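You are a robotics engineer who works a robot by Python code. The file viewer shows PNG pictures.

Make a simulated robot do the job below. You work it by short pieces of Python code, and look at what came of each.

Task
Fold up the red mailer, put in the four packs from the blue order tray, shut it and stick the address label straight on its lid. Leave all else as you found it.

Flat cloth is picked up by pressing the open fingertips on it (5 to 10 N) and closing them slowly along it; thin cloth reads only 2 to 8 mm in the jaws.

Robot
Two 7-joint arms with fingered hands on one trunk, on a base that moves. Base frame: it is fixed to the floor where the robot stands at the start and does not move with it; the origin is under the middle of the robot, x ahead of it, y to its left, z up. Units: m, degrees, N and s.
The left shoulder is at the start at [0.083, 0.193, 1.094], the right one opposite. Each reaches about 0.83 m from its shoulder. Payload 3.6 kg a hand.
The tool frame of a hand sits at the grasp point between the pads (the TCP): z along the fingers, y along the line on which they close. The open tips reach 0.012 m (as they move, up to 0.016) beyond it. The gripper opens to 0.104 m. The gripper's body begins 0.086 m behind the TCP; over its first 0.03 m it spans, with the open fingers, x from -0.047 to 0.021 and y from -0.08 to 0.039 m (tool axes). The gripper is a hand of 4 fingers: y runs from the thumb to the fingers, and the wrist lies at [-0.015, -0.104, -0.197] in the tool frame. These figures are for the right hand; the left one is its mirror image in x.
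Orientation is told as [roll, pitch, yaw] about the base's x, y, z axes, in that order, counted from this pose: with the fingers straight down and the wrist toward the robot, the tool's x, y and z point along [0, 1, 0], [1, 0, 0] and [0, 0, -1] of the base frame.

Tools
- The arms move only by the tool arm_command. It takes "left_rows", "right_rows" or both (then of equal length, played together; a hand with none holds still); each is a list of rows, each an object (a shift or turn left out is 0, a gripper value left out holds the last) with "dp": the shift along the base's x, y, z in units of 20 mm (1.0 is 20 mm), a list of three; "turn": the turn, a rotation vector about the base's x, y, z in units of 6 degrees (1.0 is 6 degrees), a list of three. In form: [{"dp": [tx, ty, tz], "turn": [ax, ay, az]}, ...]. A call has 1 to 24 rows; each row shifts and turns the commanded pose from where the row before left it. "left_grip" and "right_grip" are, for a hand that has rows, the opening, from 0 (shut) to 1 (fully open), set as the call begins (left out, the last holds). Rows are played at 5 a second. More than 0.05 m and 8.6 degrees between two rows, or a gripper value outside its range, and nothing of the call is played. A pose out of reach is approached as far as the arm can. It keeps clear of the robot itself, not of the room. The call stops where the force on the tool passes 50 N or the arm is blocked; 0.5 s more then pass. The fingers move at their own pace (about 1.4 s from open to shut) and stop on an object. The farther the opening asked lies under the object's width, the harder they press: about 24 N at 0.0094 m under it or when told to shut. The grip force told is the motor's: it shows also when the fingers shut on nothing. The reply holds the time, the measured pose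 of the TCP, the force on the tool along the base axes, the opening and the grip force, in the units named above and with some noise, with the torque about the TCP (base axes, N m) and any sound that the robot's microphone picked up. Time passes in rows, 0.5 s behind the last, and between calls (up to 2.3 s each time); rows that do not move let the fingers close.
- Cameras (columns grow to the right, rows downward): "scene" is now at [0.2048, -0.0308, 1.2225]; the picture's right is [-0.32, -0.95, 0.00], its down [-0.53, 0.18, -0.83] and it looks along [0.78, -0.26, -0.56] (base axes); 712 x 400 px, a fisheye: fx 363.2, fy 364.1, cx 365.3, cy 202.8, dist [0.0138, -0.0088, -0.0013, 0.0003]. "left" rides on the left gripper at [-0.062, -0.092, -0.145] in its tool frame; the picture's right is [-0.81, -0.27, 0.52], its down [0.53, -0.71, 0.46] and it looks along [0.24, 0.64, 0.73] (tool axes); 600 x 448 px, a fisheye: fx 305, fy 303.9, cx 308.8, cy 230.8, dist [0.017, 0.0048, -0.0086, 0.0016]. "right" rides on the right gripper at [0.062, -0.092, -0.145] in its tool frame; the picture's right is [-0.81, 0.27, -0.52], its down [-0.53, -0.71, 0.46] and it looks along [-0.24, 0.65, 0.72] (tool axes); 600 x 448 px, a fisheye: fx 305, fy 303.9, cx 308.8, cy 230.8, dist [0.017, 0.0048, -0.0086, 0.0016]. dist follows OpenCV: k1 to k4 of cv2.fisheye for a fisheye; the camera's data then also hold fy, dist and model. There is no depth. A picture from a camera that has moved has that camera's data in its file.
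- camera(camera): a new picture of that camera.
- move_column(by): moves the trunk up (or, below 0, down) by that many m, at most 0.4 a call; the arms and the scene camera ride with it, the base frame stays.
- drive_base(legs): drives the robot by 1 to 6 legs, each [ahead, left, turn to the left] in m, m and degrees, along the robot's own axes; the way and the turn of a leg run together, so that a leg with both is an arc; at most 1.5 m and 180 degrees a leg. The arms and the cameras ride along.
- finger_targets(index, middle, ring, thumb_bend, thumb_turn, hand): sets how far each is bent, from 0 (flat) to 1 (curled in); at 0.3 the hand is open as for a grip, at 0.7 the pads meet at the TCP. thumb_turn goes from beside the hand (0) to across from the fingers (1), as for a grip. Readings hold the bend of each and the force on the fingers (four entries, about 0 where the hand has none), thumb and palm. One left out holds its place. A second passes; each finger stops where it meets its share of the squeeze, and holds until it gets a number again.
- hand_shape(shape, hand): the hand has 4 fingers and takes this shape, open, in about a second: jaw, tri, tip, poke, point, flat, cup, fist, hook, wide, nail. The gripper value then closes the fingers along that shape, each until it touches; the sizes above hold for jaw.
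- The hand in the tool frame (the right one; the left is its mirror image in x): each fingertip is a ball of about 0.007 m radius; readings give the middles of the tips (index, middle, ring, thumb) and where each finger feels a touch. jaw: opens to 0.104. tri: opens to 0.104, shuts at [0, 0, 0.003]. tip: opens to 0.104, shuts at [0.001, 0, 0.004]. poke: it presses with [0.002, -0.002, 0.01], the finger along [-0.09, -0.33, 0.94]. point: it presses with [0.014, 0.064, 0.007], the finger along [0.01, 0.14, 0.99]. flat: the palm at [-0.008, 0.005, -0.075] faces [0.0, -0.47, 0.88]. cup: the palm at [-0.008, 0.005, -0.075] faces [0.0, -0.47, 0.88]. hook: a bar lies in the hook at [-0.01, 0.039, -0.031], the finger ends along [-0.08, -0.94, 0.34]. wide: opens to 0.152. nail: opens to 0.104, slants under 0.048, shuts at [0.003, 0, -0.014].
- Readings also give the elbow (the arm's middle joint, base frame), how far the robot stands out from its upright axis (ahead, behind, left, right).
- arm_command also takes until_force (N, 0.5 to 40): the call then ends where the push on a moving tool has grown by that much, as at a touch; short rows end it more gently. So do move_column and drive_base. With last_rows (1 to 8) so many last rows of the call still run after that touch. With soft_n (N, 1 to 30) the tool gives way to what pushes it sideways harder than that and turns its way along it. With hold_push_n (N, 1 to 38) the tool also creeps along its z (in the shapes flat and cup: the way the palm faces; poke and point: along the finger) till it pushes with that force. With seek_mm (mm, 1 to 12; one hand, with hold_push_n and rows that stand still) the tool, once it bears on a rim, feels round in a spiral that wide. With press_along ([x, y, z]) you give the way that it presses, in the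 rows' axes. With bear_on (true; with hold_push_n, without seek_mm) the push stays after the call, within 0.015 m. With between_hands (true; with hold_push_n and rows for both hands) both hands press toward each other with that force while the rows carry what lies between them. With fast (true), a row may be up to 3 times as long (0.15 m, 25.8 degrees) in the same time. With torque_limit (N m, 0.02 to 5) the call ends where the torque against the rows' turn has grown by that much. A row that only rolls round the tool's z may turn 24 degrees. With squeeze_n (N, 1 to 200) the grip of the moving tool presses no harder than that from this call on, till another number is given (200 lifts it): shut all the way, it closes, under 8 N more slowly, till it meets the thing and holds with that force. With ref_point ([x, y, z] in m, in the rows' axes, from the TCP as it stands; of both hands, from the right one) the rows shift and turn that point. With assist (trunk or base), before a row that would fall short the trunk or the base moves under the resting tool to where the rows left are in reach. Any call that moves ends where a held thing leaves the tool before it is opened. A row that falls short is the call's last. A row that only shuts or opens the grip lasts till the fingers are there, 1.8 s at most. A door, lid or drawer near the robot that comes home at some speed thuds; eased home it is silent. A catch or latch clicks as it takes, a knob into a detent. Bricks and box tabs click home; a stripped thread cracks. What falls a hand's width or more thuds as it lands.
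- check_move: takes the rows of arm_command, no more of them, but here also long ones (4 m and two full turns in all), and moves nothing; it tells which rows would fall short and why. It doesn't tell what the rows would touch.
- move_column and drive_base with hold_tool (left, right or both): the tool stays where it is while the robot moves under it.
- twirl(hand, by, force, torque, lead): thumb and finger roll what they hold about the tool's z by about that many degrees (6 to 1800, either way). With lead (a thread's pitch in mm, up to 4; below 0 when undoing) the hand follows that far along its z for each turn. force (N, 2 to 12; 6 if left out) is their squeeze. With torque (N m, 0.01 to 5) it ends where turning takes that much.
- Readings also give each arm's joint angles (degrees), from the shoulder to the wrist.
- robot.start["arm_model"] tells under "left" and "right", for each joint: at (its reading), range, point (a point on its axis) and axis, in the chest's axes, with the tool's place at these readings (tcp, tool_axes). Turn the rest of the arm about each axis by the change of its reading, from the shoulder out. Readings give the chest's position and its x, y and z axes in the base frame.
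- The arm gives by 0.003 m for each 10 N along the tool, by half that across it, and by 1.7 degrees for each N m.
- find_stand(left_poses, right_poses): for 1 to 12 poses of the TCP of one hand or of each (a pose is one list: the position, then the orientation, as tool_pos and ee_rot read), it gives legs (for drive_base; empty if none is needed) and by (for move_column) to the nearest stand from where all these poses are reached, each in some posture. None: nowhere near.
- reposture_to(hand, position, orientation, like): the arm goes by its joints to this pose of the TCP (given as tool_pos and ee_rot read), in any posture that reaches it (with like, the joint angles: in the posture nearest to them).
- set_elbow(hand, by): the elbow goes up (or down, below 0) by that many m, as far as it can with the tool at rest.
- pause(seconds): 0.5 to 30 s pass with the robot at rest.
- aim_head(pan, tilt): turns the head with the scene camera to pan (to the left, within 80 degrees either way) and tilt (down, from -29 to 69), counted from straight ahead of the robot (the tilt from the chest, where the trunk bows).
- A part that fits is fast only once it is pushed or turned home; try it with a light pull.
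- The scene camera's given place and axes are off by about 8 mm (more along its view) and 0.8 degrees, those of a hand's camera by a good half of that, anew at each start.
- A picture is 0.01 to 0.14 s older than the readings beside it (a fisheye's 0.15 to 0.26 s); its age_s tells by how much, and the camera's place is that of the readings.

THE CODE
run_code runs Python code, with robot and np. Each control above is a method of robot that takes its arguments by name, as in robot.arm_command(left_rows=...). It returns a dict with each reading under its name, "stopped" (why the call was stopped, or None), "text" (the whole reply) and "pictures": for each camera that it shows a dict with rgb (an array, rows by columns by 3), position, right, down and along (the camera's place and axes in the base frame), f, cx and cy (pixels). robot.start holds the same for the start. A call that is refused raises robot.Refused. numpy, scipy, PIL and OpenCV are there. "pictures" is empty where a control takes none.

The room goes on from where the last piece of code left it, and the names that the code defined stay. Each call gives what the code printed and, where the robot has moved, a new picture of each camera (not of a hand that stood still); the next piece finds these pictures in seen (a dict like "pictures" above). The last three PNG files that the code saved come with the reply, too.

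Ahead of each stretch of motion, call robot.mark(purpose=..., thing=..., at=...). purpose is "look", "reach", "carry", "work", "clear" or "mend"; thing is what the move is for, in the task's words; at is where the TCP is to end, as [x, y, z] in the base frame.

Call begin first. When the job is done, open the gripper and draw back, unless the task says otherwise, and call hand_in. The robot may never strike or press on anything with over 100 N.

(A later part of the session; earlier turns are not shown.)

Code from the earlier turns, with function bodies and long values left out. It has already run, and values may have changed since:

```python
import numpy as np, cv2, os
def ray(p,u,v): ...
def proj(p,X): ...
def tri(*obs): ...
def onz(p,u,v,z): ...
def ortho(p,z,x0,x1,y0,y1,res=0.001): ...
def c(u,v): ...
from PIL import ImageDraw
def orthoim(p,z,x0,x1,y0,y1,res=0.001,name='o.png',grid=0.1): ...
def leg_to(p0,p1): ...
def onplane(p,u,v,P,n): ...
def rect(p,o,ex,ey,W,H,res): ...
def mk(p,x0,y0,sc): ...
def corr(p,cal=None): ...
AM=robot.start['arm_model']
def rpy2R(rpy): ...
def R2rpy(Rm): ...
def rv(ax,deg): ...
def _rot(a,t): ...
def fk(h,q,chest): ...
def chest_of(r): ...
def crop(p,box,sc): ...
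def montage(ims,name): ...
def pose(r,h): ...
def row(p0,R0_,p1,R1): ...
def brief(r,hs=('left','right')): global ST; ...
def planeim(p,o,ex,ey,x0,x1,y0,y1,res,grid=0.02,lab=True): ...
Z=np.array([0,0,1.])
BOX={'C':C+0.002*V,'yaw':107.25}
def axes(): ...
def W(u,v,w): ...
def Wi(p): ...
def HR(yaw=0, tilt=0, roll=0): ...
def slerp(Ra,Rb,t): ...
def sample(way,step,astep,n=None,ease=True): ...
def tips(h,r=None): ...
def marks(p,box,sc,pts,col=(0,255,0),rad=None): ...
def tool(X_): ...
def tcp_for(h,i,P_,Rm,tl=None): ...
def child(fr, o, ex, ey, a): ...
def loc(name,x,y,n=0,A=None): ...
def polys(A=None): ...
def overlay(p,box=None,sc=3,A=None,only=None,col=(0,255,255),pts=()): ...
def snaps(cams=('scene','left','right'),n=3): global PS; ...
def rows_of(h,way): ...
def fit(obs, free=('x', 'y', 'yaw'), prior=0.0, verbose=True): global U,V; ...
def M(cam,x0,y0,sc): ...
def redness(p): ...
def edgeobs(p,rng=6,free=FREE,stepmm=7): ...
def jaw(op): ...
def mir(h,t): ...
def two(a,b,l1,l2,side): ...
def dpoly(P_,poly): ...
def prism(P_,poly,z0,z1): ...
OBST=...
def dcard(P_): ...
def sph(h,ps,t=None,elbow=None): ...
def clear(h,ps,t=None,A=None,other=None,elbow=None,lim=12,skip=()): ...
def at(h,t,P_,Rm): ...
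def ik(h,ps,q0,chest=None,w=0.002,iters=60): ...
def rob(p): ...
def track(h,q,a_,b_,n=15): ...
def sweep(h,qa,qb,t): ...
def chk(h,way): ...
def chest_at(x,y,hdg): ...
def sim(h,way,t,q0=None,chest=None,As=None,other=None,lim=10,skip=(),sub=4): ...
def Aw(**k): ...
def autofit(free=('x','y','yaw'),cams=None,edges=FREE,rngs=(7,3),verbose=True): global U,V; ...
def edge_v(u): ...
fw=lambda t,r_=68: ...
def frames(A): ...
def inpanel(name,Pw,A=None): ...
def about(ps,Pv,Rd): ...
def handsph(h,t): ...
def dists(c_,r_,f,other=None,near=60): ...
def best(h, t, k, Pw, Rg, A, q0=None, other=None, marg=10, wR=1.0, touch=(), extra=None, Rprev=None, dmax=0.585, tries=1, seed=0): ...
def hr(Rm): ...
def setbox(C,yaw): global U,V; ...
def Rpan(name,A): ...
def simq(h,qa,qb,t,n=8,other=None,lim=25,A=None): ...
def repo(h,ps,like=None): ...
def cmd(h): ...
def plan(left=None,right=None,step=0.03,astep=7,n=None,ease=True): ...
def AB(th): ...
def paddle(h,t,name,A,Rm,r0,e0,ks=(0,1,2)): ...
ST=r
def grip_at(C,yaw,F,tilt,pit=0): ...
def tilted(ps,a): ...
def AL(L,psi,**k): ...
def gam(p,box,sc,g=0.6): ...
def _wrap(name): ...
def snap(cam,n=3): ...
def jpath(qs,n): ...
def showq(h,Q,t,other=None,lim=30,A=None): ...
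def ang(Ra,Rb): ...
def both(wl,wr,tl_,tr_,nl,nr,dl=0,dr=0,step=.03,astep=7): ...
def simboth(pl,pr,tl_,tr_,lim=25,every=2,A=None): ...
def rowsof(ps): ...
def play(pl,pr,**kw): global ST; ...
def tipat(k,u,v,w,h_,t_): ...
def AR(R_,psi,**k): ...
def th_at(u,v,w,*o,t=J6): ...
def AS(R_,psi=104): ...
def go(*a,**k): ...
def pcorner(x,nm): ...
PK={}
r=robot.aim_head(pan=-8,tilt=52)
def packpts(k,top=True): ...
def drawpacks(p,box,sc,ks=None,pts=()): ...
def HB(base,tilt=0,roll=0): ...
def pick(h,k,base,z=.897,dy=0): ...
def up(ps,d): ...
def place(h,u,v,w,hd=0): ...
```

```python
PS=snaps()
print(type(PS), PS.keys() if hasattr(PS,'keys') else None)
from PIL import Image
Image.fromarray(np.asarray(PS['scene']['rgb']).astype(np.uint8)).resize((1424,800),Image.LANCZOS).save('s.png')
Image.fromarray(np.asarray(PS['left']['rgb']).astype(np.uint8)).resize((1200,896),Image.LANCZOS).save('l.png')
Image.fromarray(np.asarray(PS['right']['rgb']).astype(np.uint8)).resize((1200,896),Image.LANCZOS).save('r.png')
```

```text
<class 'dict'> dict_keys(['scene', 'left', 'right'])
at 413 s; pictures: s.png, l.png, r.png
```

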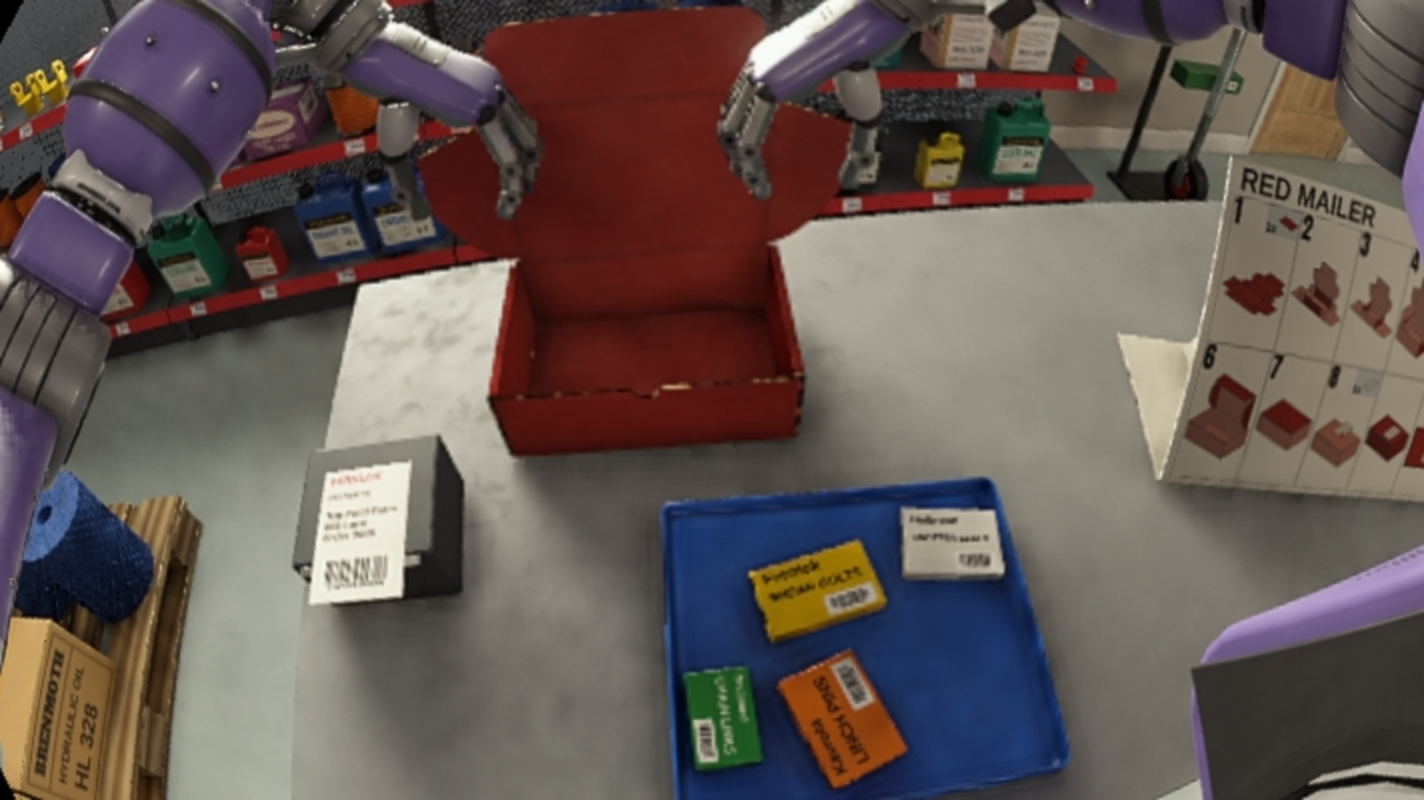

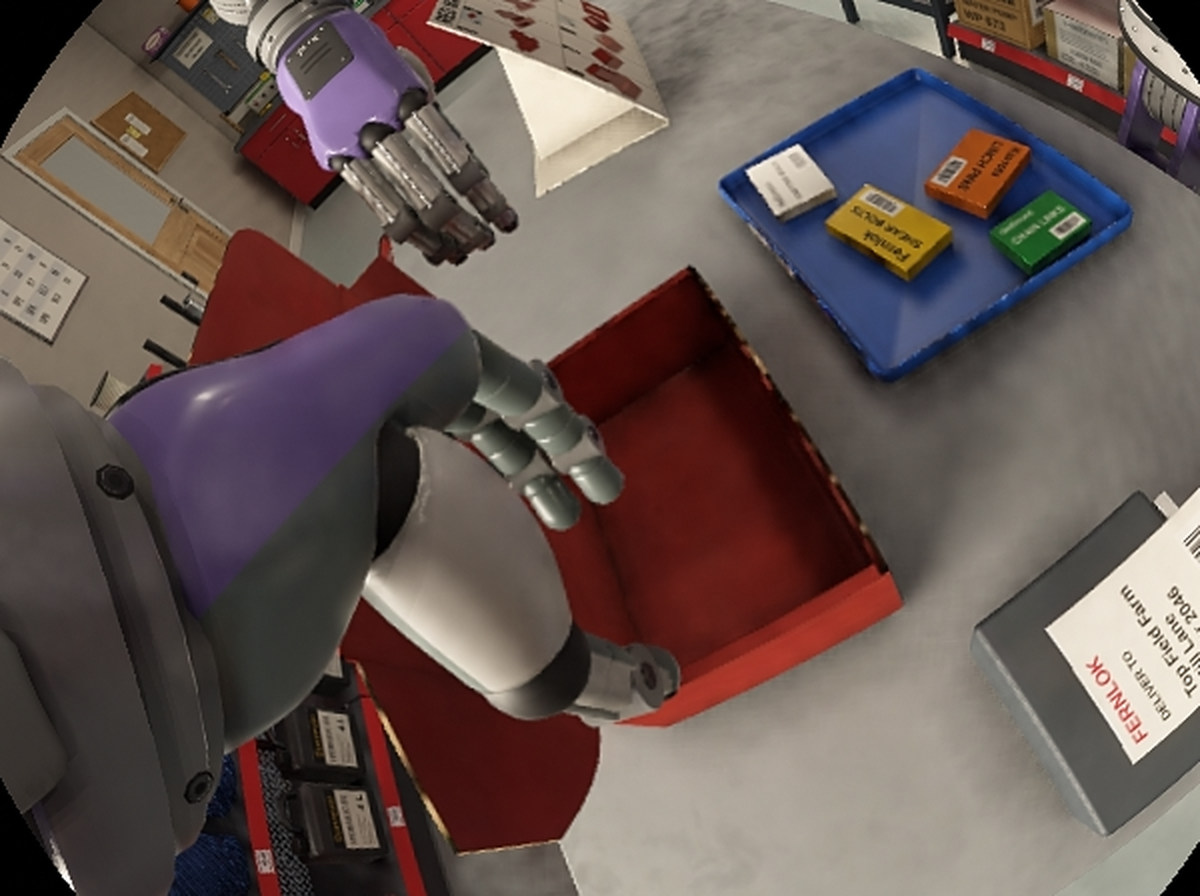

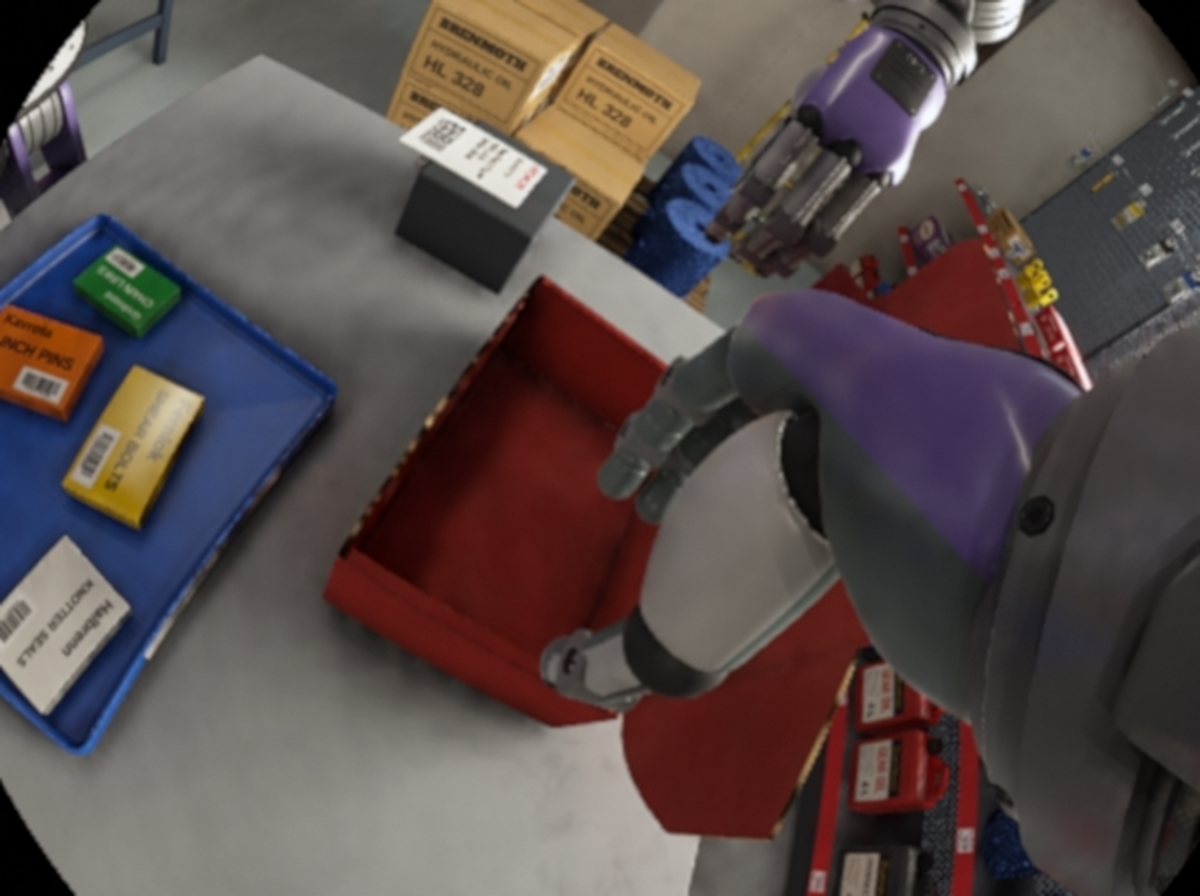

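```python
t66=jaw(.066)
pw=pick('right','white',86)
pl_=place('right',42,5,13,90)
way=[up(pw,.12),pw,up(pw,.13),up(pl_,.13),pl_,up(pl_,.13)]
print(chk('right',way)); q=sim('right',way,t66,lim=15)
po=pick('right','orange',202.3)
way2=way+[up(po,.12),po,up(po,.13),up(pl_,.13),up(pl_,.015)]
print(chk('right',way2)); q=sim('right',way2[6:],t66,q0=q,lim=15)
print('flap')
for roll in (50,70,85):
    Rm=HR(0,0,roll); tj=jaw(.1)
    ws=[at('right',tj[1],W(*P),Rm) for P in ((205,95,135),(168,92,135),(158,48,135),(122,25,135),(88,28,135))]
    print(roll,chk('right',ws)); sim('right',ws,tj,lim=10,skip=('dR',))
```

```text
right hand would fall short: row 1, 2, 3, 4, 5, 6 (row 1: joint 4 at its end (1 is at the shoulder); short by 0.031 m and 12.0 degrees; another posture of the arm reaches the last pose; with assist the robot looks for a place from which the rows are in reach)
0 [-39 124  25 144  37 -62 111] err 21 d 0.217 [ 1.35 -0.26  1.38] {}
1 [-65 135  22 136   9 -67 135] err 0 d 0.282 [ 1.31 -0.2   1.31] {'t2-table': 10, 't3-table': 7, 't1-table': 6, 't0-table': 7, 't2-tray': -7, 'f1-tray': -7, 'f2-tray': -3, 'f0-tray': -6, 'th-tray': -4, 't3-tray': -8, 't1-tray': -7, 't0-tray': -7}
2 [-26 147   7 144  30 -46 135] err 24 d 0.214 [ 1.26 -0.24  1.47] {}
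3 [-66 147  61  82 139 -41 -65] err 43 d 0.541 [ 1.24 -0.16  1.33] {}
4 [-66 147  44  89 156 -21 -85] err 98 d 0.572 [ 1.24 -0.16  1.32] {'t2-base': 6, 'f1-base': 11, 'f2-base': 15, 'f0-base': 12, 'th-base': 14, 't3-base': 3, 't1-base': 2, 't0-base': 3, 'th-Ri': 10, 'wrist-dR': 15, 't2-table': 8, 'f1-table': 13, 'f0-table': 14, 't3-table': 5, 't1-table': 4, 't0-table': 5}
5 [-66 147  61  82 139 -41 -65] err 43 d 0.541 [ 1.24 -0.16  1.33] {}
right hand would fall short: row 1, 2, 3, 4, 5, 6, 7, 9, 10, 11 (row 1: joint 4 at its end (1 is at the shoulder); short by 0.031 m and 12.0 degrees; another posture of the arm reaches the last pose; with assist the robot looks for a place from which the rows are in reach)
0 [-46 124  35 144 107 -28 -46] err 2 d 0.239 [ 1.35 -0.25  1.37] {}
1 [-66 137  27 132  75  -9 -28] err 0 d 0.299 [ 1.29 -0.19  1.31] {'t2-table': 10, 't3-table': 7, 't1-table': 6, 't0-table': 7, 't2-tray': -7, 'f1-tray': -7, 'f2-tray': -3, 'f0-tray': -6, 'th-tray': -4, 't3-tray': -8, 't1-tray': -7, 't0-tray': -7}
2 [-45 123  36 144 110 -30 -47] err 5 d 0.236 [ 1.35 -0.25  1.37] {}
3 [-66 147  61  82 139 -41 -65] err 43 d 0.541 [ 1.24 -0.16  1.33] {}
4 [-66 147  45  88 154 -23 -82] err 90 d 0.567 [ 1.24 -0.16  1.32] {'th-Rc': 12, 'th-Ri': 10, 'wrist-dR': 15}
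flap
50 right hand would fall short: row 1, 2, 3, 4 (row 1: joint 1, 5 at its end (1 is at the shoulder); short by 0.054 m and 48.0 degrees; another posture of the arm reaches the last pose; with assist the robot looks for a place from which the rows are in reach)
0 [-66 126  50  86 164 -13 -11] err 24 d 0.497 [ 1.34 -0.22  1.31] {}
1 [-66 129  50  89 164  -8  -8] err 21 d 0.484 [ 1.32 -0.21  1.31] {}
2 [-66 124  49  99 164  -3 -12] err 10 d 0.441 [ 1.34 -0.23  1.31] {}
3 [-58 132  34 105 113  13  47] err 0 d 0.412 [ 1.32 -0.21  1.34] {}
4 [-56 140  30 106 124  19  43] err 0 d 0.410 [ 1.28 -0.19  1.36] {}
70 right hand would fall short: row 1, 2, 3, 4, 5 (row 1: joint 1, 5 at its end (1 is at the shoulder); short by 0.082 m and 78.0 degrees; another posture of the arm reaches the last pose; with assist the robot looks for a place from which the rows are in reach)
0 [-66 120  54  91 164 -13  -2] err 85 d 0.529 [ 1.36 -0.24  1.31] {}
1 [-66 123  53  94 164  -8   0] err 82 d 0.514 [ 1.34 -0.23  1.31] {}
2 [-66 118  52 103 164  -5  -3] err 73 d 0.474 [ 1.36 -0.25  1.3 ] {}
3 [-66 133  30  96  83  36  84] err 0 d 0.444 [ 1.31 -0.2   1.31] {}
4 [-66 139  30  98  93  37  78] err 0 d 0.440 [ 1.29 -0.18  1.31] {}
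85 right hand would fall short: row 1, 2, 3, 4, 5 (row 1: joint 1, 5 at its end (1 is at the shoulder); short by 0.092 m and 93.0 degrees; another posture of the arm reaches the last pose; with assist the robot looks for a place from which the rows are in reach)
0 [-66 116  55  95 164 -12   6] err 131 d 0.555 [ 1.37 -0.26  1.3 ] {'arm-card': 9, 'wrist-card': 10}
1 [-66 120  55  98 164  -6   8] err 128 d 0.540 [ 1.36 -0.24  1.31] {}
2 [-66 115  54 106 164  -4   5] err 120 d 0.501 [ 1.37 -0.26  1.3 ] {}
3 [-66 147  12  91  95  65  93] err 11 d 0.473 [ 1.25 -0.16  1.31] {}
4 [-66 147  18  94  98  60  89] err 17 d 0.468 [ 1.25 -0.16  1.31] {}
at 413 s; pictures: scene
```

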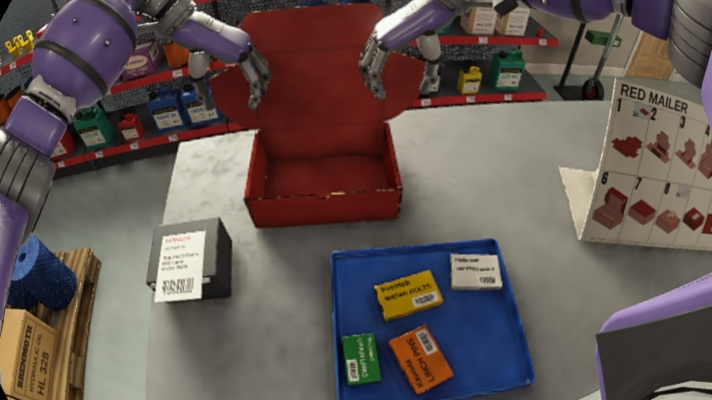

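```python
rg=np.array(AM['right']['range'])
def sols(h,ps,N=60,seed=0,chest=None):
    rs=np.random.RandomState(seed);out=[]
    for i in range(N):
        q0=rg[:,0]+rs.rand(7)*(rg[:,1]-rg[:,0])
        q,e,el=ik(h,ps,q0,chest,iters=80)
        if e<1e-3:out.append((q,el,np.min(np.minimum(q-rg[:,0],rg[:,1]-q))))
    return out
def show(h,ps,N=60,nat=True):
    S_=[s for s in sols(h,ps,N) if (s[0][1]<90)==nat]
    S_.sort(key=lambda s:(s[0][5]>0,s[1][2]))
    for q,el,m in S_[::max(1,len(S_)//8)]:print('  ',q.round().astype(int),el.round(2),round(m))
print('white pick');show('right',pw)
print('above white fwd');show('right',(pw[0]+[-.03,.06,.12],pw[1]))
print('place hd0');show('right',place('right',45,3,13,0))
print('place hd45');show('right',place('right',45,3,13,45))
Rm=HR(0,0,65)
print('flap start');show('right',at('right',tj[1],W(168,92,135),Rm))
print('flap end');show('right',at('right',tj[1],W(88,28,135),Rm))
```

```text
white pick
   [ -4  -4   7 136  -2 -82   1] [ 1.11 -0.51  0.98] 8
   [ -3  -6   9 136  -3 -81  -2] [ 1.09 -0.51  0.98] 8
   [ -3  -7   9 136  -3 -81  -3] [ 1.09 -0.51  0.98] 8
   [ -3 -11  11 136  -4 -81  -7] [ 1.07 -0.51  0.99] 8
   [ -2 -15  14 136  -4 -81 -11] [ 1.05 -0.5   0.99] 8
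   [ -1 -16  14 136  -4 -81 -13] [ 1.04 -0.5   0.99] 7
   [ -1 -18  15 136  -5 -81 -15] [ 1.03 -0.5   0.99] 5
   [ -1 -19  16 136  -5 -81 -15] [ 1.03 -0.5   0.99] 4
   [  1 -23  18 136  -6 -80 -20] [ 1.01 -0.49  1.  ] 0
   [  1 -23  19 136  -6 -80 -20] [ 1.01 -0.49  1.  ] 0
   [  1  42 -19 136   6 -80  51] [ 1.32 -0.45  1.05] 8
   [ 38  67 -67 136   9 -75  85] [ 1.38 -0.34  1.16] 8
   [ 44  67 -74 136  10 -75  88] [ 1.38 -0.33  1.17] 8
   [  98   61 -135  136   10  -70  114] [ 1.36 -0.25  1.26] 8
   [ 105   57 -143  136   10  -70  120] [ 1.35 -0.24  1.27] 4
above white fwd
code51:12: RuntimeWarning: divide by zero encountered in scalar divide
  q=np.clip(q+dq*min(1,15/np.abs(dq).max()),rg[:,0],rg[:,1])
   [  23    4   -2  137   -3 -111   10] [ 1.13 -0.36  0.99] 4
   [  26  -22   11  137  -21 -105  -18] [ 1.   -0.37  1.01] 1
   [  26  -23   12  137  -22 -105  -19] [ 0.99 -0.37  1.01] 0
   [  30   37  -21  137   20 -106   47] [ 1.28 -0.32  1.05] 7
   [ 133   51 -143  137   40  -64  111] [ 1.33 -0.23  1.37] 4
   [ 25 -21  11 137 160 105 163] [ 1.   -0.37  1.01] 2
   [ 26 -23  12 137 158 105 161] [ 0.99 -0.37  1.01] 0
   [  33   41  -25  137 -158  104 -128] [ 1.3  -0.32  1.07] 6
   [  77   63  -78  137 -143   86  -96] [ 1.37 -0.27  1.22] 7
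   [ 136   48 -147  137 -140   62  -66] [ 1.32 -0.23  1.39] 0
place hd0
   [ 37  -7 -17  85 -12 -76  20] [ 1.05 -0.3   1.02] 16
   [ 35 -20  -3  85 -22 -72   6] [ 1.   -0.32  1.03] 3
   [ 35 -22   0  85 -23 -71   4] [ 0.99 -0.32  1.03] 1
   [ 35 -23   1  85 -24 -70   3] [ 0.98 -0.32  1.03] 0
   [  96   20 -117   85   41  -54   94] [ 1.17 -0.14  1.24] 30
   [  36  -13  -10   85  163   74 -167] [ 1.03 -0.31  1.02] 1
   [  35  -18   -5   85  160   72 -172] [ 1.   -0.32  1.03] 0
   [  58   19  -60   85 -164   74 -124] [ 1.17 -0.21  1.08] 0
   [  61   20  -64   85 -161   73 -120] [ 1.18 -0.21  1.09] 3
   [ 103   15 -130   85 -135   48  -77] [ 1.14 -0.13  1.27] 17
place hd45
   [ 42  -1 -12  79  24 -76 -31] [ 1.09 -0.27  1.03] 22
   [ 42 -15   7  79   9 -80 -46] [ 1.02 -0.28  1.04] 8
   [ 43 -20  14  79   4 -81 -51] [ 1.   -0.29  1.05] 3
   [ 49  14 -34  79  40 -67 -15] [ 1.16 -0.24  1.05] 37
   [ 66  28 -68  79  56 -50   3] [ 1.21 -0.2   1.12] 51
   [  41   -9   -2   79 -164   79  141] [ 1.05 -0.28  1.03] 0
   [  73   29  -80   79 -119   44 -172] [ 1.22 -0.18  1.15] 0
   [  73   29  -80   79 -119   44 -172] [ 1.22 -0.18  1.15] 0
   [  89   29 -105   79 -110   30 -162] [ 1.21 -0.16  1.21] 10
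flap start
   [ 43  10  17  77  63 -77   9] [ 1.16 -0.26  1.04] 33
   [ 41  24  -2  77  80 -63  14] [ 1.22 -0.28  1.05] 47
   [  91   54 -109   77 -164  -24  -43] [ 1.33 -0.22  1.24] 0
   [  43    8   19   77 -118   79 -172] [ 1.15 -0.26  1.04] 0
   [  44   38  -23   77  -81   47 -166] [ 1.28 -0.27  1.09] 6
   [  53   48  -45   77  -61   35 -172] [ 1.32 -0.26  1.13] 0
   [ 98 -14 121  77 148  97 126] [ 1.03 -0.15  1.25] 9
   [ 111   43 -146   77   63   35  109] [ 1.29 -0.19  1.3 ] 1
   [112  -1 147  77 125  84 112] [ 1.09 -0.13  1.31] 0
flap end
   [ 29   3  10 100  58 -74  21] [ 1.13 -0.33  1.  ] 26
   [ 34 -12  25 100  47 -87  10] [ 1.05 -0.32  1.01] 11
   [  80   57  -95  100 -164   -3  -50] [ 1.34 -0.24  1.21] 0
   [112 -22 141 100 -39 -94 -71] [ 0.99 -0.16  1.31] 1
   [  35  -14   28  100 -135   89 -172] [ 1.04 -0.31  1.01] 0
   [  74   57  -87  100  -45    4 -171] [ 1.34 -0.25  1.2 ] 1
   [  94   55 -114  100   77   10   76] [ 1.34 -0.23  1.25] 33
   [114 -19 145 100 139  92 106] [ 1.   -0.16  1.32] 2
   [115 -18 147 100 137  91 105] [ 1.   -0.16  1.33] 0
at 413 s; pictures: none, as the robot has not moved
```

```python
np.seterr(divide='ignore')
qr0=np.array(ST['right_joint angles']);ch=chest_of(ST)
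def jeval(h,qa,qb,t,n=16,other=None):
    P_=[];cl={}
    for s in np.linspace(0,1,n+1):
        p,Rm,pts,_=fk(h,qa*(1-s)+qb*s,ch);P_.append(p)
        for k,v in clear(h,(p,Rm),t,elbow=pts[3],other=other,lim=60).items():
            k=k.split('-')[1];cl[k]=min(cl.get(k,999),v)
    P_=np.array(P_);d=P_[-1]-P_[0];L=np.linalg.norm(d);d/=L
    tt=np.clip((P_-P_[0])@d,0,L);dev=np.linalg.norm(P_-P_[0]-tt[:,None]*d,axis=1).max()
    return round(dev,3),round(min(P_[0,2],P_[-1,2])-P_[:,2].min(),3),cl
oth=sph('left',pose(ST,'left'),elbow=ST['left_elbow'])
for nm,ps in (('w+.05',up(pw,.05)),('w fwd',(pw[0]+[0,.03,.08],pw[1])),('w fwd2',(pw[0]+[.03,.05,.12],pw[1]))):
    S_=[s for s in sols('right',ps,120) if s[0][1]<90 and s[0][5]<0 and s[1][2]>1.08]
    S_.sort(key=lambda s:s[1][2])
    print(nm)
    for q,el,m in S_[::max(1,len(S_)//6)]:print('  ',q.round().astype(int),el.round(2),round(m),jeval('right',qr0,q,t66,other=oth))
```

```text
w+.05
   [ 15  58 -30 142  15 -86  66] [ 1.37 -0.39  1.11] 2 (np.float64(0.277), np.float64(0.029), {'lid': 52, 'tuck': 44, 'dR': 54, 'card': -11, 'table': 13, 'tray': 9})
   [ 22  62 -39 142  16 -84  72] [ 1.38 -0.37  1.13] 2 (np.float64(0.283), np.float64(0.026), {'lid': 52, 'tuck': 44, 'dR': 53, 'card': -10, 'table': 18, 'tray': 10})
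   [ 29  66 -47 142  17 -83  77] [ 1.39 -0.36  1.15] 2 (np.float64(0.29), np.float64(0.024), {'lid': 52, 'tuck': 44, 'dR': 53, 'card': -10, 'table': 21, 'tray': 12})
   [ 37  68 -57 142  17 -81  81] [ 1.39 -0.35  1.17] 2 (np.float64(0.299), np.float64(0.023), {'lid': 52, 'tuck': 44, 'dR': 52, 'card': -13, 'table': 23, 'tray': 13})
   [ 54  71 -75 142  18 -79  88] [ 1.39 -0.33  1.2 ] 2 (np.float64(0.317), np.float64(0.023), {'lid': 52, 'tuck': 44, 'dR': 51, 'card': -12, 'table': 23, 'tray': 14})
   [ 74  71 -97 142  18 -77  94] [ 1.39 -0.31  1.22] 2 (np.float64(0.338), np.float64(0.025), {'lid': 52, 'tuck': 44, 'dR': 50, 'card': -13, 'table': 19, 'tray': 13})
   [ 112   63 -140  142   18  -72  112] [ 1.37 -0.26  1.29] 2 (np.float64(0.357), np.float64(0.044), {'lid': 52, 'tuck': 44, 'dR': 50, 'card': -14, 'table': -4, 'tray': -6})
w fwd
   [ 22  55 -27 140  22 -90  61] [ 1.36 -0.36  1.1 ] 4 (np.float64(0.27), np.float64(0.032), {'lid': 52, 'tuck': 44, 'dR': 54, 'card': -4, 'table': 40, 'tray': 38})
   [ 32  62 -40 140  25 -86  70] [ 1.38 -0.34  1.14] 4 (np.float64(0.274), np.float64(0.027), {'lid': 52, 'tuck': 44, 'dR': 53, 'card': -5, 'table': 47, 'tray': 41})
   [ 34  64 -42 140  25 -86  71] [ 1.38 -0.34  1.15] 4 (np.float64(0.276), np.float64(0.026), {'lid': 52, 'tuck': 44, 'dR': 53, 'card': -5, 'table': 48, 'tray': 41})
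   [ 39  65 -47 140  26 -85  74] [ 1.38 -0.34  1.16] 4 (np.float64(0.28), np.float64(0.025), {'lid': 52, 'tuck': 44, 'dR': 52, 'card': -4, 'table': 49, 'tray': 42})
   [ 51  69 -62 140  27 -82  80] [ 1.39 -0.32  1.19] 4 (np.float64(0.292), np.float64(0.023), {'lid': 52, 'tuck': 44, 'dR': 52, 'card': -6, 'table': 51, 'tray': 44})
   [ 64  71 -77 140  27 -79  85] [ 1.39 -0.31  1.21] 4 (np.float64(0.305), np.float64(0.024), {'lid': 52, 'tuck': 44, 'dR': 51, 'card': -6, 'table': 51, 'tray': 44})
   [ 127   59 -147  140   27  -66  112] [ 1.36 -0.25  1.34] 0 (np.float64(0.34), np.float64(0.053), {'lid': 52, 'tuck': 44, 'dR': 50, 'card': -13, 'table': 18, 'tray': 6})
w fwd2
   [ 20  49 -10 139  30 -96  48] [ 1.34 -0.37  1.09] 5 (np.float64(0.225), np.float64(0.032), {'lid': 52, 'tuck': 44, 'dR': 55, 'card': 9})
   [ 30  66 -27 139  35 -86  63] [ 1.39 -0.35  1.16] 5 (np.float64(0.218), np.float64(0.02), {'lid': 52, 'tuck': 44, 'dR': 54, 'card': 6})
   [ 39  71 -38 139  37 -82  69] [ 1.4  -0.34  1.19] 5 (np.float64(0.226), np.float64(0.018), {'lid': 52, 'tuck': 44, 'dR': 53, 'card': 5})
   [ 47  73 -47 139  37 -80  72] [ 1.4  -0.34  1.21] 5 (np.float64(0.234), np.float64(0.017), {'lid': 52, 'tuck': 44, 'dR': 52, 'card': 4})
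   [ 55  75 -56 139  38 -78  74] [ 1.4  -0.33  1.22] 5 (np.float64(0.244), np.float64(0.017), {'lid': 52, 'tuck': 44, 'dR': 52, 'card': 2})
   [ 84  77 -87 139  38 -74  80] [ 1.4  -0.32  1.26] 5 (np.float64(0.277), np.float64(0.02), {'lid': 52, 'tuck': 44, 'dR': 50, 'card': 3})
   [ 137   69 -146  139   38  -63   95] [ 1.39 -0.3   1.34] 1 (np.float64(0.314), np.float64(0.046), {'lid': 52, 'tuck': 44, 'dR': 49, 'card': -4})
at 413 s; pictures: none, as the robot has not moved
```

```python
tgt=(pw[0]+[0,.03,.08],pw[1])
ST_=[s for s in sols('right',tgt,120) if s[0][1]<90 and s[0][5]<0 and s[1][2]>1.08];ST_.sort(key=lambda s:s[1][2])
for P_,hd in (((1.15,-.05,1.10),140),((1.17,-.07,1.08),135),((1.16,-.08,1.06),130),((1.18,-.06,1.08),120),((1.14,-.06,1.06),130)):
    ps=(np.array(P_),HB(hd))
    print(P_,hd,chk('right',[ps]))
    q1=sim('right',[ps],t66,lim=60,sub=12)
    for q,el,m in ST_[::max(1,len(ST_)//3)]:print('     ',q.round().astype(int),el.round(2),round(m),jeval('right',q1,q,t66,other=oth))
```

```text
(1.15, -0.05, 1.1) 140 every row is in reach
0 [-32 103  41 118 103 -45 -12] err 0 d 0.362 [ 1.41 -0.34  1.33] {}
      [ 22  55 -27 140  22 -90  61] [ 1.36 -0.36  1.1 ] 4 (np.float64(0.107), np.float64(0.013), {'tray': 46})
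      [ 34  64 -42 140  25 -86  71] [ 1.38 -0.34  1.15] 4 (np.float64(0.101), np.float64(0.01), {'tray': 48})
      [ 51  69 -62 140  27 -82  80] [ 1.39 -0.32  1.19] 4 (np.float64(0.098), np.float64(0.009), {'tray': 49})
      [ 127   59 -147  140   27  -66  112] [ 1.36 -0.25  1.34] 0 (np.float64(0.068), np.float64(0.018), {'tray': 35, 'table': 57})
(1.17, -0.07, 1.08) 135 every row is in reach
0 [-29  94  38 122  94 -48  -5] err 0 d 0.342 [ 1.42 -0.37  1.3 ] {}
      [ 22  55 -27 140  22 -90  61] [ 1.36 -0.36  1.1 ] 4 (np.float64(0.085), np.float64(0.011), {'tray': 48})
      [ 34  64 -42 140  25 -86  71] [ 1.38 -0.34  1.15] 4 (np.float64(0.078), np.float64(0.009), {'tray': 50})
      [ 51  69 -62 140  27 -82  80] [ 1.39 -0.32  1.19] 4 (np.float64(0.071), np.float64(0.008), {'tray': 51})
      [ 127   59 -147  140   27  -66  112] [ 1.36 -0.25  1.34] 0 (np.float64(0.065), np.float64(0.015), {'tray': 40})
(1.16, -0.08, 1.06) 130 every row is in reach
0 [-25  94  30 127  83 -45   8] err 0 d 0.321 [ 1.42 -0.37  1.3 ] {}
      [ 22  55 -27 140  22 -90  61] [ 1.36 -0.36  1.1 ] 4 (np.float64(0.071), np.float64(0.009), {'tray': 52})
      [ 34  64 -42 140  25 -86  71] [ 1.38 -0.34  1.15] 4 (np.float64(0.065), np.float64(0.007), {'tray': 53})
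      [ 51  69 -62 140  27 -82  80] [ 1.39 -0.32  1.19] 4 (np.float64(0.06), np.float64(0.006), {'tray': 53})
      [ 127   59 -147  140   27  -66  112] [ 1.36 -0.25  1.34] 0 (np.float64(0.071), np.float64(0.014), {'tray': 41})
(1.18, -0.06, 1.08) 120 every row is in reach
0 [-19  95  27 125  80 -48  18] err 0 d 0.329 [ 1.42 -0.37  1.31] {}
      [ 22  55 -27 140  22 -90  61] [ 1.36 -0.36  1.1 ] 4 (np.float64(0.07), np.float64(0.005), {'tray': 56})
      [ 34  64 -42 140  25 -86  71] [ 1.38 -0.34  1.15] 4 (np.float64(0.064), np.float64(0.004), {'tray': 58})
      [ 51  69 -62 140  27 -82  80] [ 1.39 -0.32  1.19] 4 (np.float64(0.059), np.float64(0.003), {'tray': 58})
      [ 127   59 -147  140   27  -66  112] [ 1.36 -0.25  1.34] 0 (np.float64(0.061), np.float64(0.01), {'tray': 47})
(1.14, -0.06, 1.06) 130 every row is in reach
0 [-26 106  26 124  84 -35  14] err 0 d 0.333 [ 1.4  -0.33  1.35] {}
      [ 22  55 -27 140  22 -90  61] [ 1.36 -0.36  1.1 ] 4 (np.float64(0.087), np.float64(0.011), {'tray': 50})
      [ 34  64 -42 140  25 -86  71] [ 1.38 -0.34  1.15] 4 (np.float64(0.085), np.float64(0.009), {'tray': 51})
      [ 51  69 -62 140  27 -82  80] [ 1.39 -0.32  1.19] 4 (np.float64(0.085), np.float64(0.009), {'tray': 51})
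      [ 127   59 -147  140   27  -66  112] [ 1.36 -0.25  1.34] 0 (np.float64(0.062), np.float64(0.019), {'tray': 34, 'table': 56})
at 413 s; pictures: scene
```

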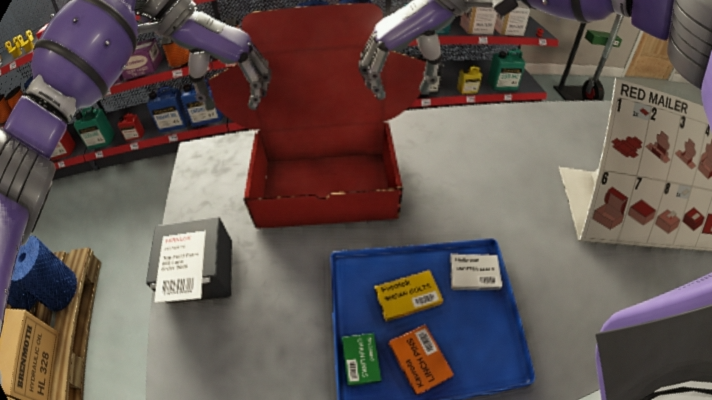

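```python
robot.mark(purpose='reach',thing='white pack in the blue order tray',at=[float(x) for x in pw[0]])
s1=(np.array([1.15,-.065,1.06]),HB(128))
print(chk('right',[s1]))
r=go(right=[s1],right_grip=.655,step=.035,astep=8)
q1=np.array(ST['right_joint angles'])
for q,el,m in ST_[::max(1,len(ST_)//5)]:print('     ',q.round().astype(int),el.round(2),round(m),jeval('right',q1,q,t66,other=oth))
```

```text
every row is in reach
t 415.6 stopped None
right [1.1512, -0.0666, 1.0595] [0.1, 0.2, 127.9] F [0.2, 0.4, -0.5] T [0.0, -0.01, -0.02] w 0.0679 0.2 jaw ff [0.0, 0.0, 0.0, 0.0, 0.0, 0.0]
   q [-28.6, 100.5, 30.4, 124.8, 81.8, -39.9, 13.6] elbow [1.4107, -0.3467, 1.3266]
  >> right joints allow a turn about the tool's z of: [150.0, -190.0]
  >> stops so far: 1
      [ 22  55 -27 140  22 -90  61] [ 1.36 -0.36  1.1 ] 4 (np.float64(0.085), np.float64(0.01), {'tray': 50})
      [ 32  62 -40 140  25 -86  70] [ 1.38 -0.34  1.14] 4 (np.float64(0.08), np.float64(0.009), {'tray': 51})
      [ 34  64 -42 140  25 -86  71] [ 1.38 -0.34  1.15] 4 (np.float64(0.08), np.float64(0.009), {'tray': 52})
      [ 39  65 -47 140  26 -85  74] [ 1.38 -0.34  1.16] 4 (np.float64(0.079), np.float64(0.008), {'tray': 52})
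      [ 51  69 -62 140  27 -82  80] [ 1.39 -0.32  1.19] 4 (np.float64(0.077), np.float64(0.008), {'tray': 51})
      [ 64  71 -77 140  27 -79  85] [ 1.39 -0.31  1.21] 4 (np.float64(0.074), np.float64(0.008), {'tray': 50})
      [ 127   59 -147  140   27  -66  112] [ 1.36 -0.25  1.34] 0 (np.float64(0.063), np.float64(0.017), {'tray': 37, 'table': 59})
at 416 s; pictures: scene, right
```

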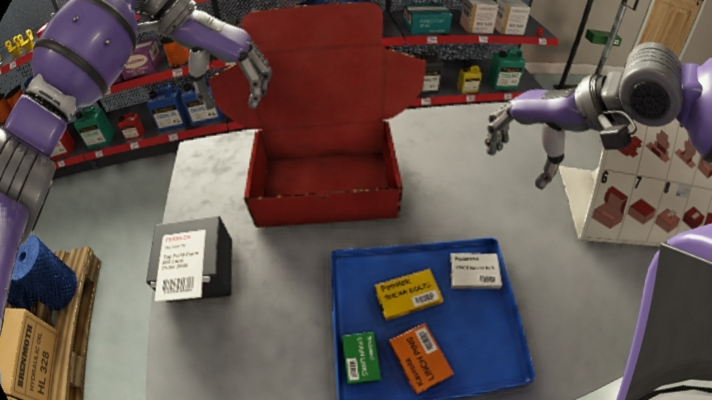

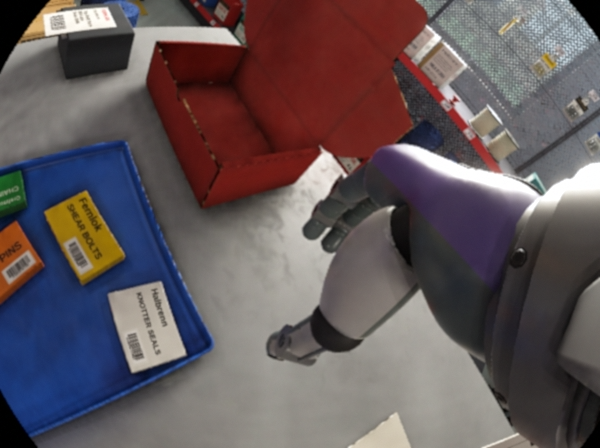

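```python
PA=snaps(('scene','right'))
try:
    r=repo('right',tgt,like=[34,64,-42,140,25,-86,71])
except robot.Refused as e:
    print('refused',e)
PB=snaps(('scene','right'))
drawpacks(PB['right'],(100,150,450,448),3,pts=list(tips('right'))).save('a.png')
drawpacks(PA['right'],(0,150,250,420),4).save('b.png')
```

```text
t 418.0 stopped None
right [1.1121, -0.1073, 0.9759] [-0.3, 0.0, 86.0] F [1.5, -0.2, 0.3] T [0.0, -0.01, 0.03] w 0.0679 0.1 jaw ff [0.0, 0.0, 0.1, 0.0, 0.0, 0.0]
   q [32.7, 62.6, -40.6, 140.0, 24.8, -86.3, 70.3] elbow [1.3753, -0.3448, 1.146]
  >> stops so far: 1
at 418 s; pictures: scene, right, a.png, b.png
```

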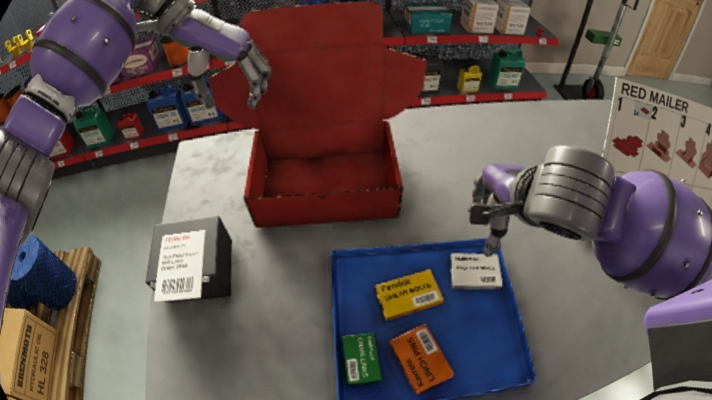

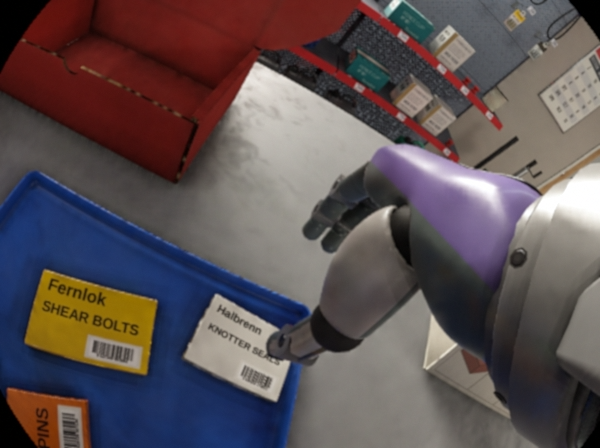

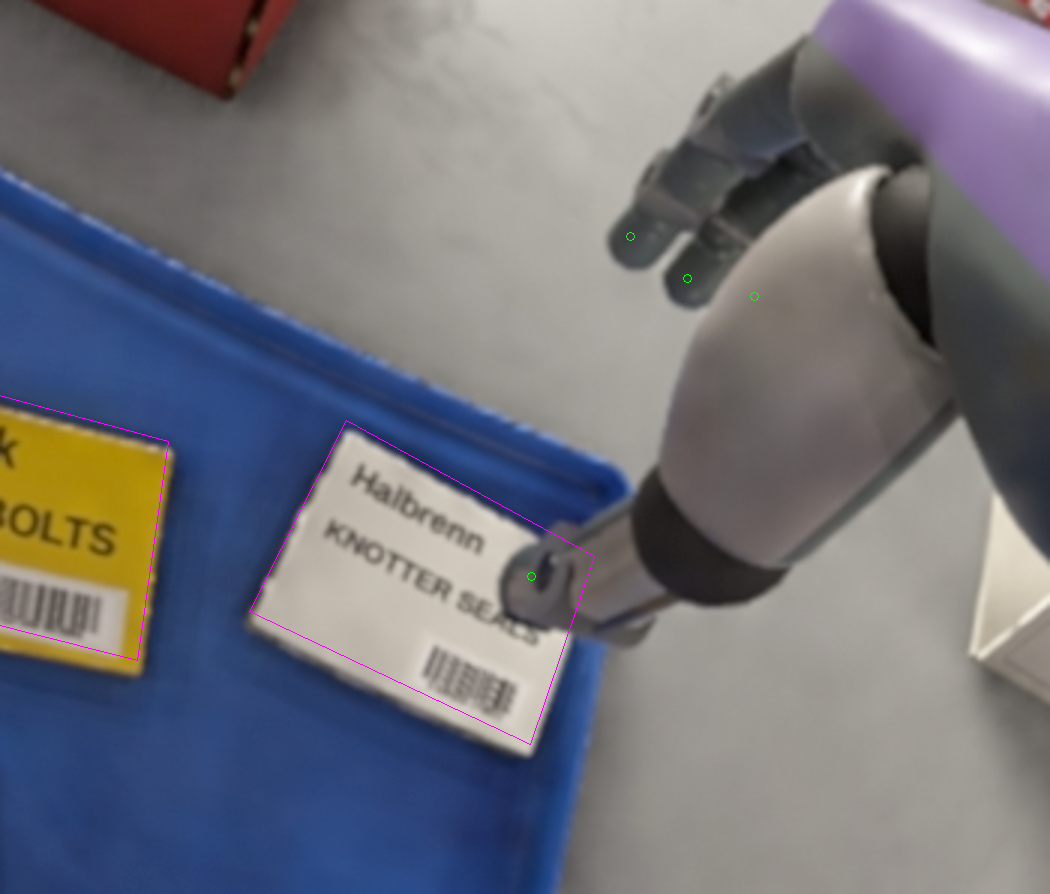

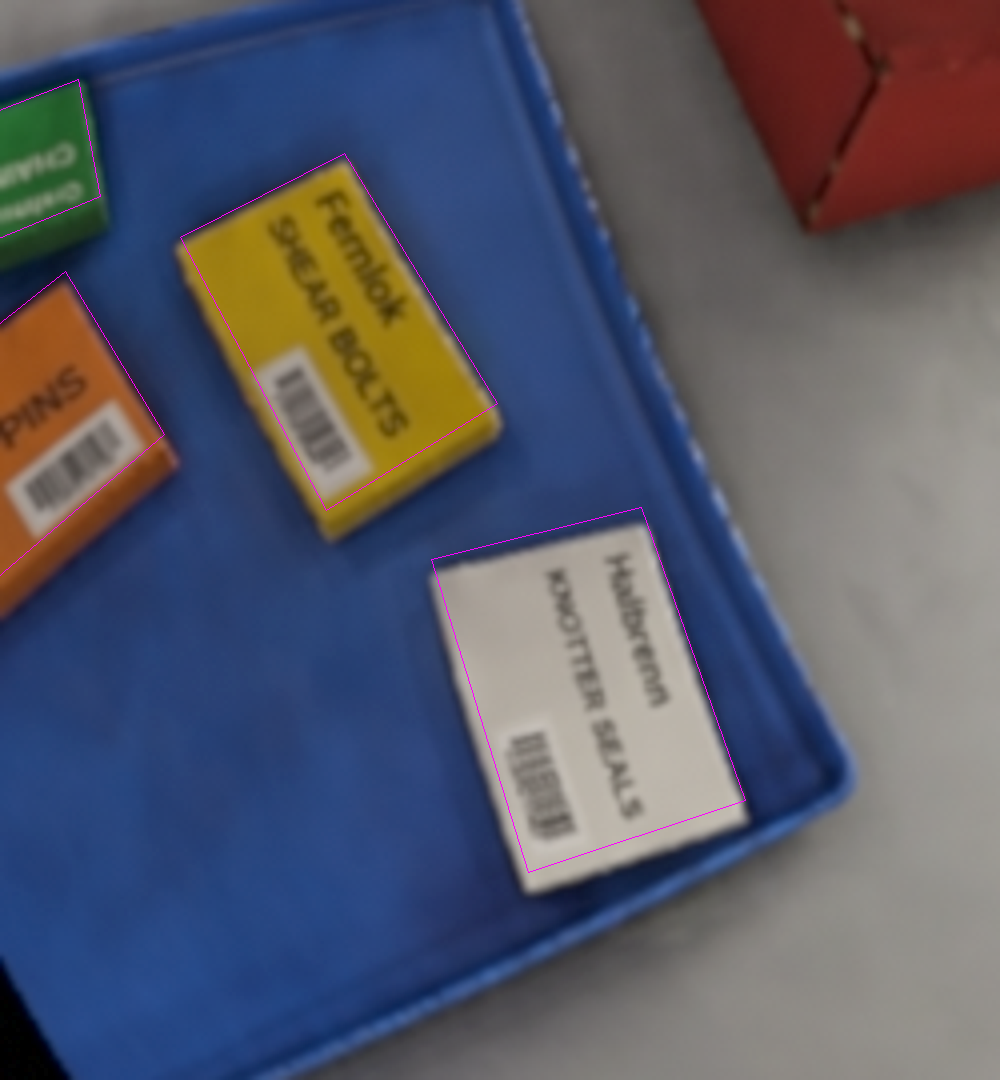

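```python
a_=mk(PB['right'],100,150,3);b_=mk(PA['right'],0,150,4)
for nm,pa,pb in (('TL',(347,428),(645,523)),('BL',(250,620),(431,572)),('BR',(531,755),(528,880)),('yTR',(173,450),(497,412)),('yBR',(141,675),(327,517)),('tray corner',(622,478),(850,775))):
    oa=a_(*pa);ob=b_(*pb)
    print(nm,tri(oa,ob),onz(*oa,.899).round(4),onz(*ob,.899).round(4))
print(packpts('white').round(4));print(packpts('yellow').round(4))
for pa in ((300,330),(500,430),(290,345),(490,445),(280,375),(480,472)):
    print(pa,onz(*a_(*pa),.90).round(4),onz(*a_(*pa),.885).round(4))
```

```text
TL (array([ 1.0711, -0.1067,  0.8947]), [0.0029, 0.0029]) [ 1.0695 -0.1056  0.899 ] [ 1.0737 -0.1103  0.899 ]
BL (array([ 1.0668, -0.164 ,  0.8955]), [0.003, 0.003]) [ 1.0656 -0.1617  0.899 ] [ 1.0687 -0.1669  0.899 ]
BR (array([ 1.1447, -0.17  ,  0.8984]), [0.0022, 0.0022]) [ 1.1439 -0.168   0.899 ] [ 1.1451 -0.1722  0.899 ]
yTR (array([ 1.0334, -0.1355,  0.9016]), [0.0027, 0.0027]) [ 1.0323 -0.1322  0.899 ] [ 1.0337 -0.1377  0.899 ]
yBR (array([ 1.0475, -0.1865,  0.8999]), [0.0019, 0.0019]) [ 1.0472 -0.1846  0.899 ] [ 1.0477 -0.1884  0.899 ]
tray corner (array([ 1.1513, -0.0841,  0.8959]), [0.0028, 0.0028]) [ 1.1491 -0.0827  0.899 ] [ 1.1524 -0.0877  0.899 ]
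[[ 1.0768 -0.1064  0.8994]
 [ 1.1551 -0.1118  0.8994]
 [ 1.1512 -0.1681  0.8994]
 [ 1.0728 -0.1626  0.8994]]
[[ 0.9528 -0.1581  0.8995]
 [ 1.0385 -0.1335  0.8995]
 [ 1.0532 -0.1848  0.8995]
 [ 0.9675 -0.2094  0.8995]]
(300, 330) [ 1.0473 -0.0873  0.9   ] [ 1.0478 -0.08    0.885 ]
(500, 430) [ 1.1086 -0.0864  0.9   ] [ 1.1132 -0.079   0.885 ]
(290, 345) [ 1.0467 -0.0925  0.9   ] [ 1.0472 -0.0856  0.885 ]
(490, 445) [ 1.1073 -0.0919  0.9   ] [ 1.1118 -0.0849  0.885 ]
(280, 375) [ 1.0479 -0.1014  0.9   ] [ 1.0484 -0.0951  0.885 ]
(480, 472) [ 1.107  -0.1005  0.9   ] [ 1.1116 -0.0941  0.885 ]
at 418 s; pictures: none, as the robot has not moved
```

```python
gam(PB['right'],(170,240,330,400),7,.6).save('a.png')
gam(PA['right'],(90,240,230,400),7,.6).save('b.png')
gam(PB['scene'],(430,225,530,305),10,.6).save('c.png')
```

```text
at 418 s; pictures: a.png, b.png, c.png
```

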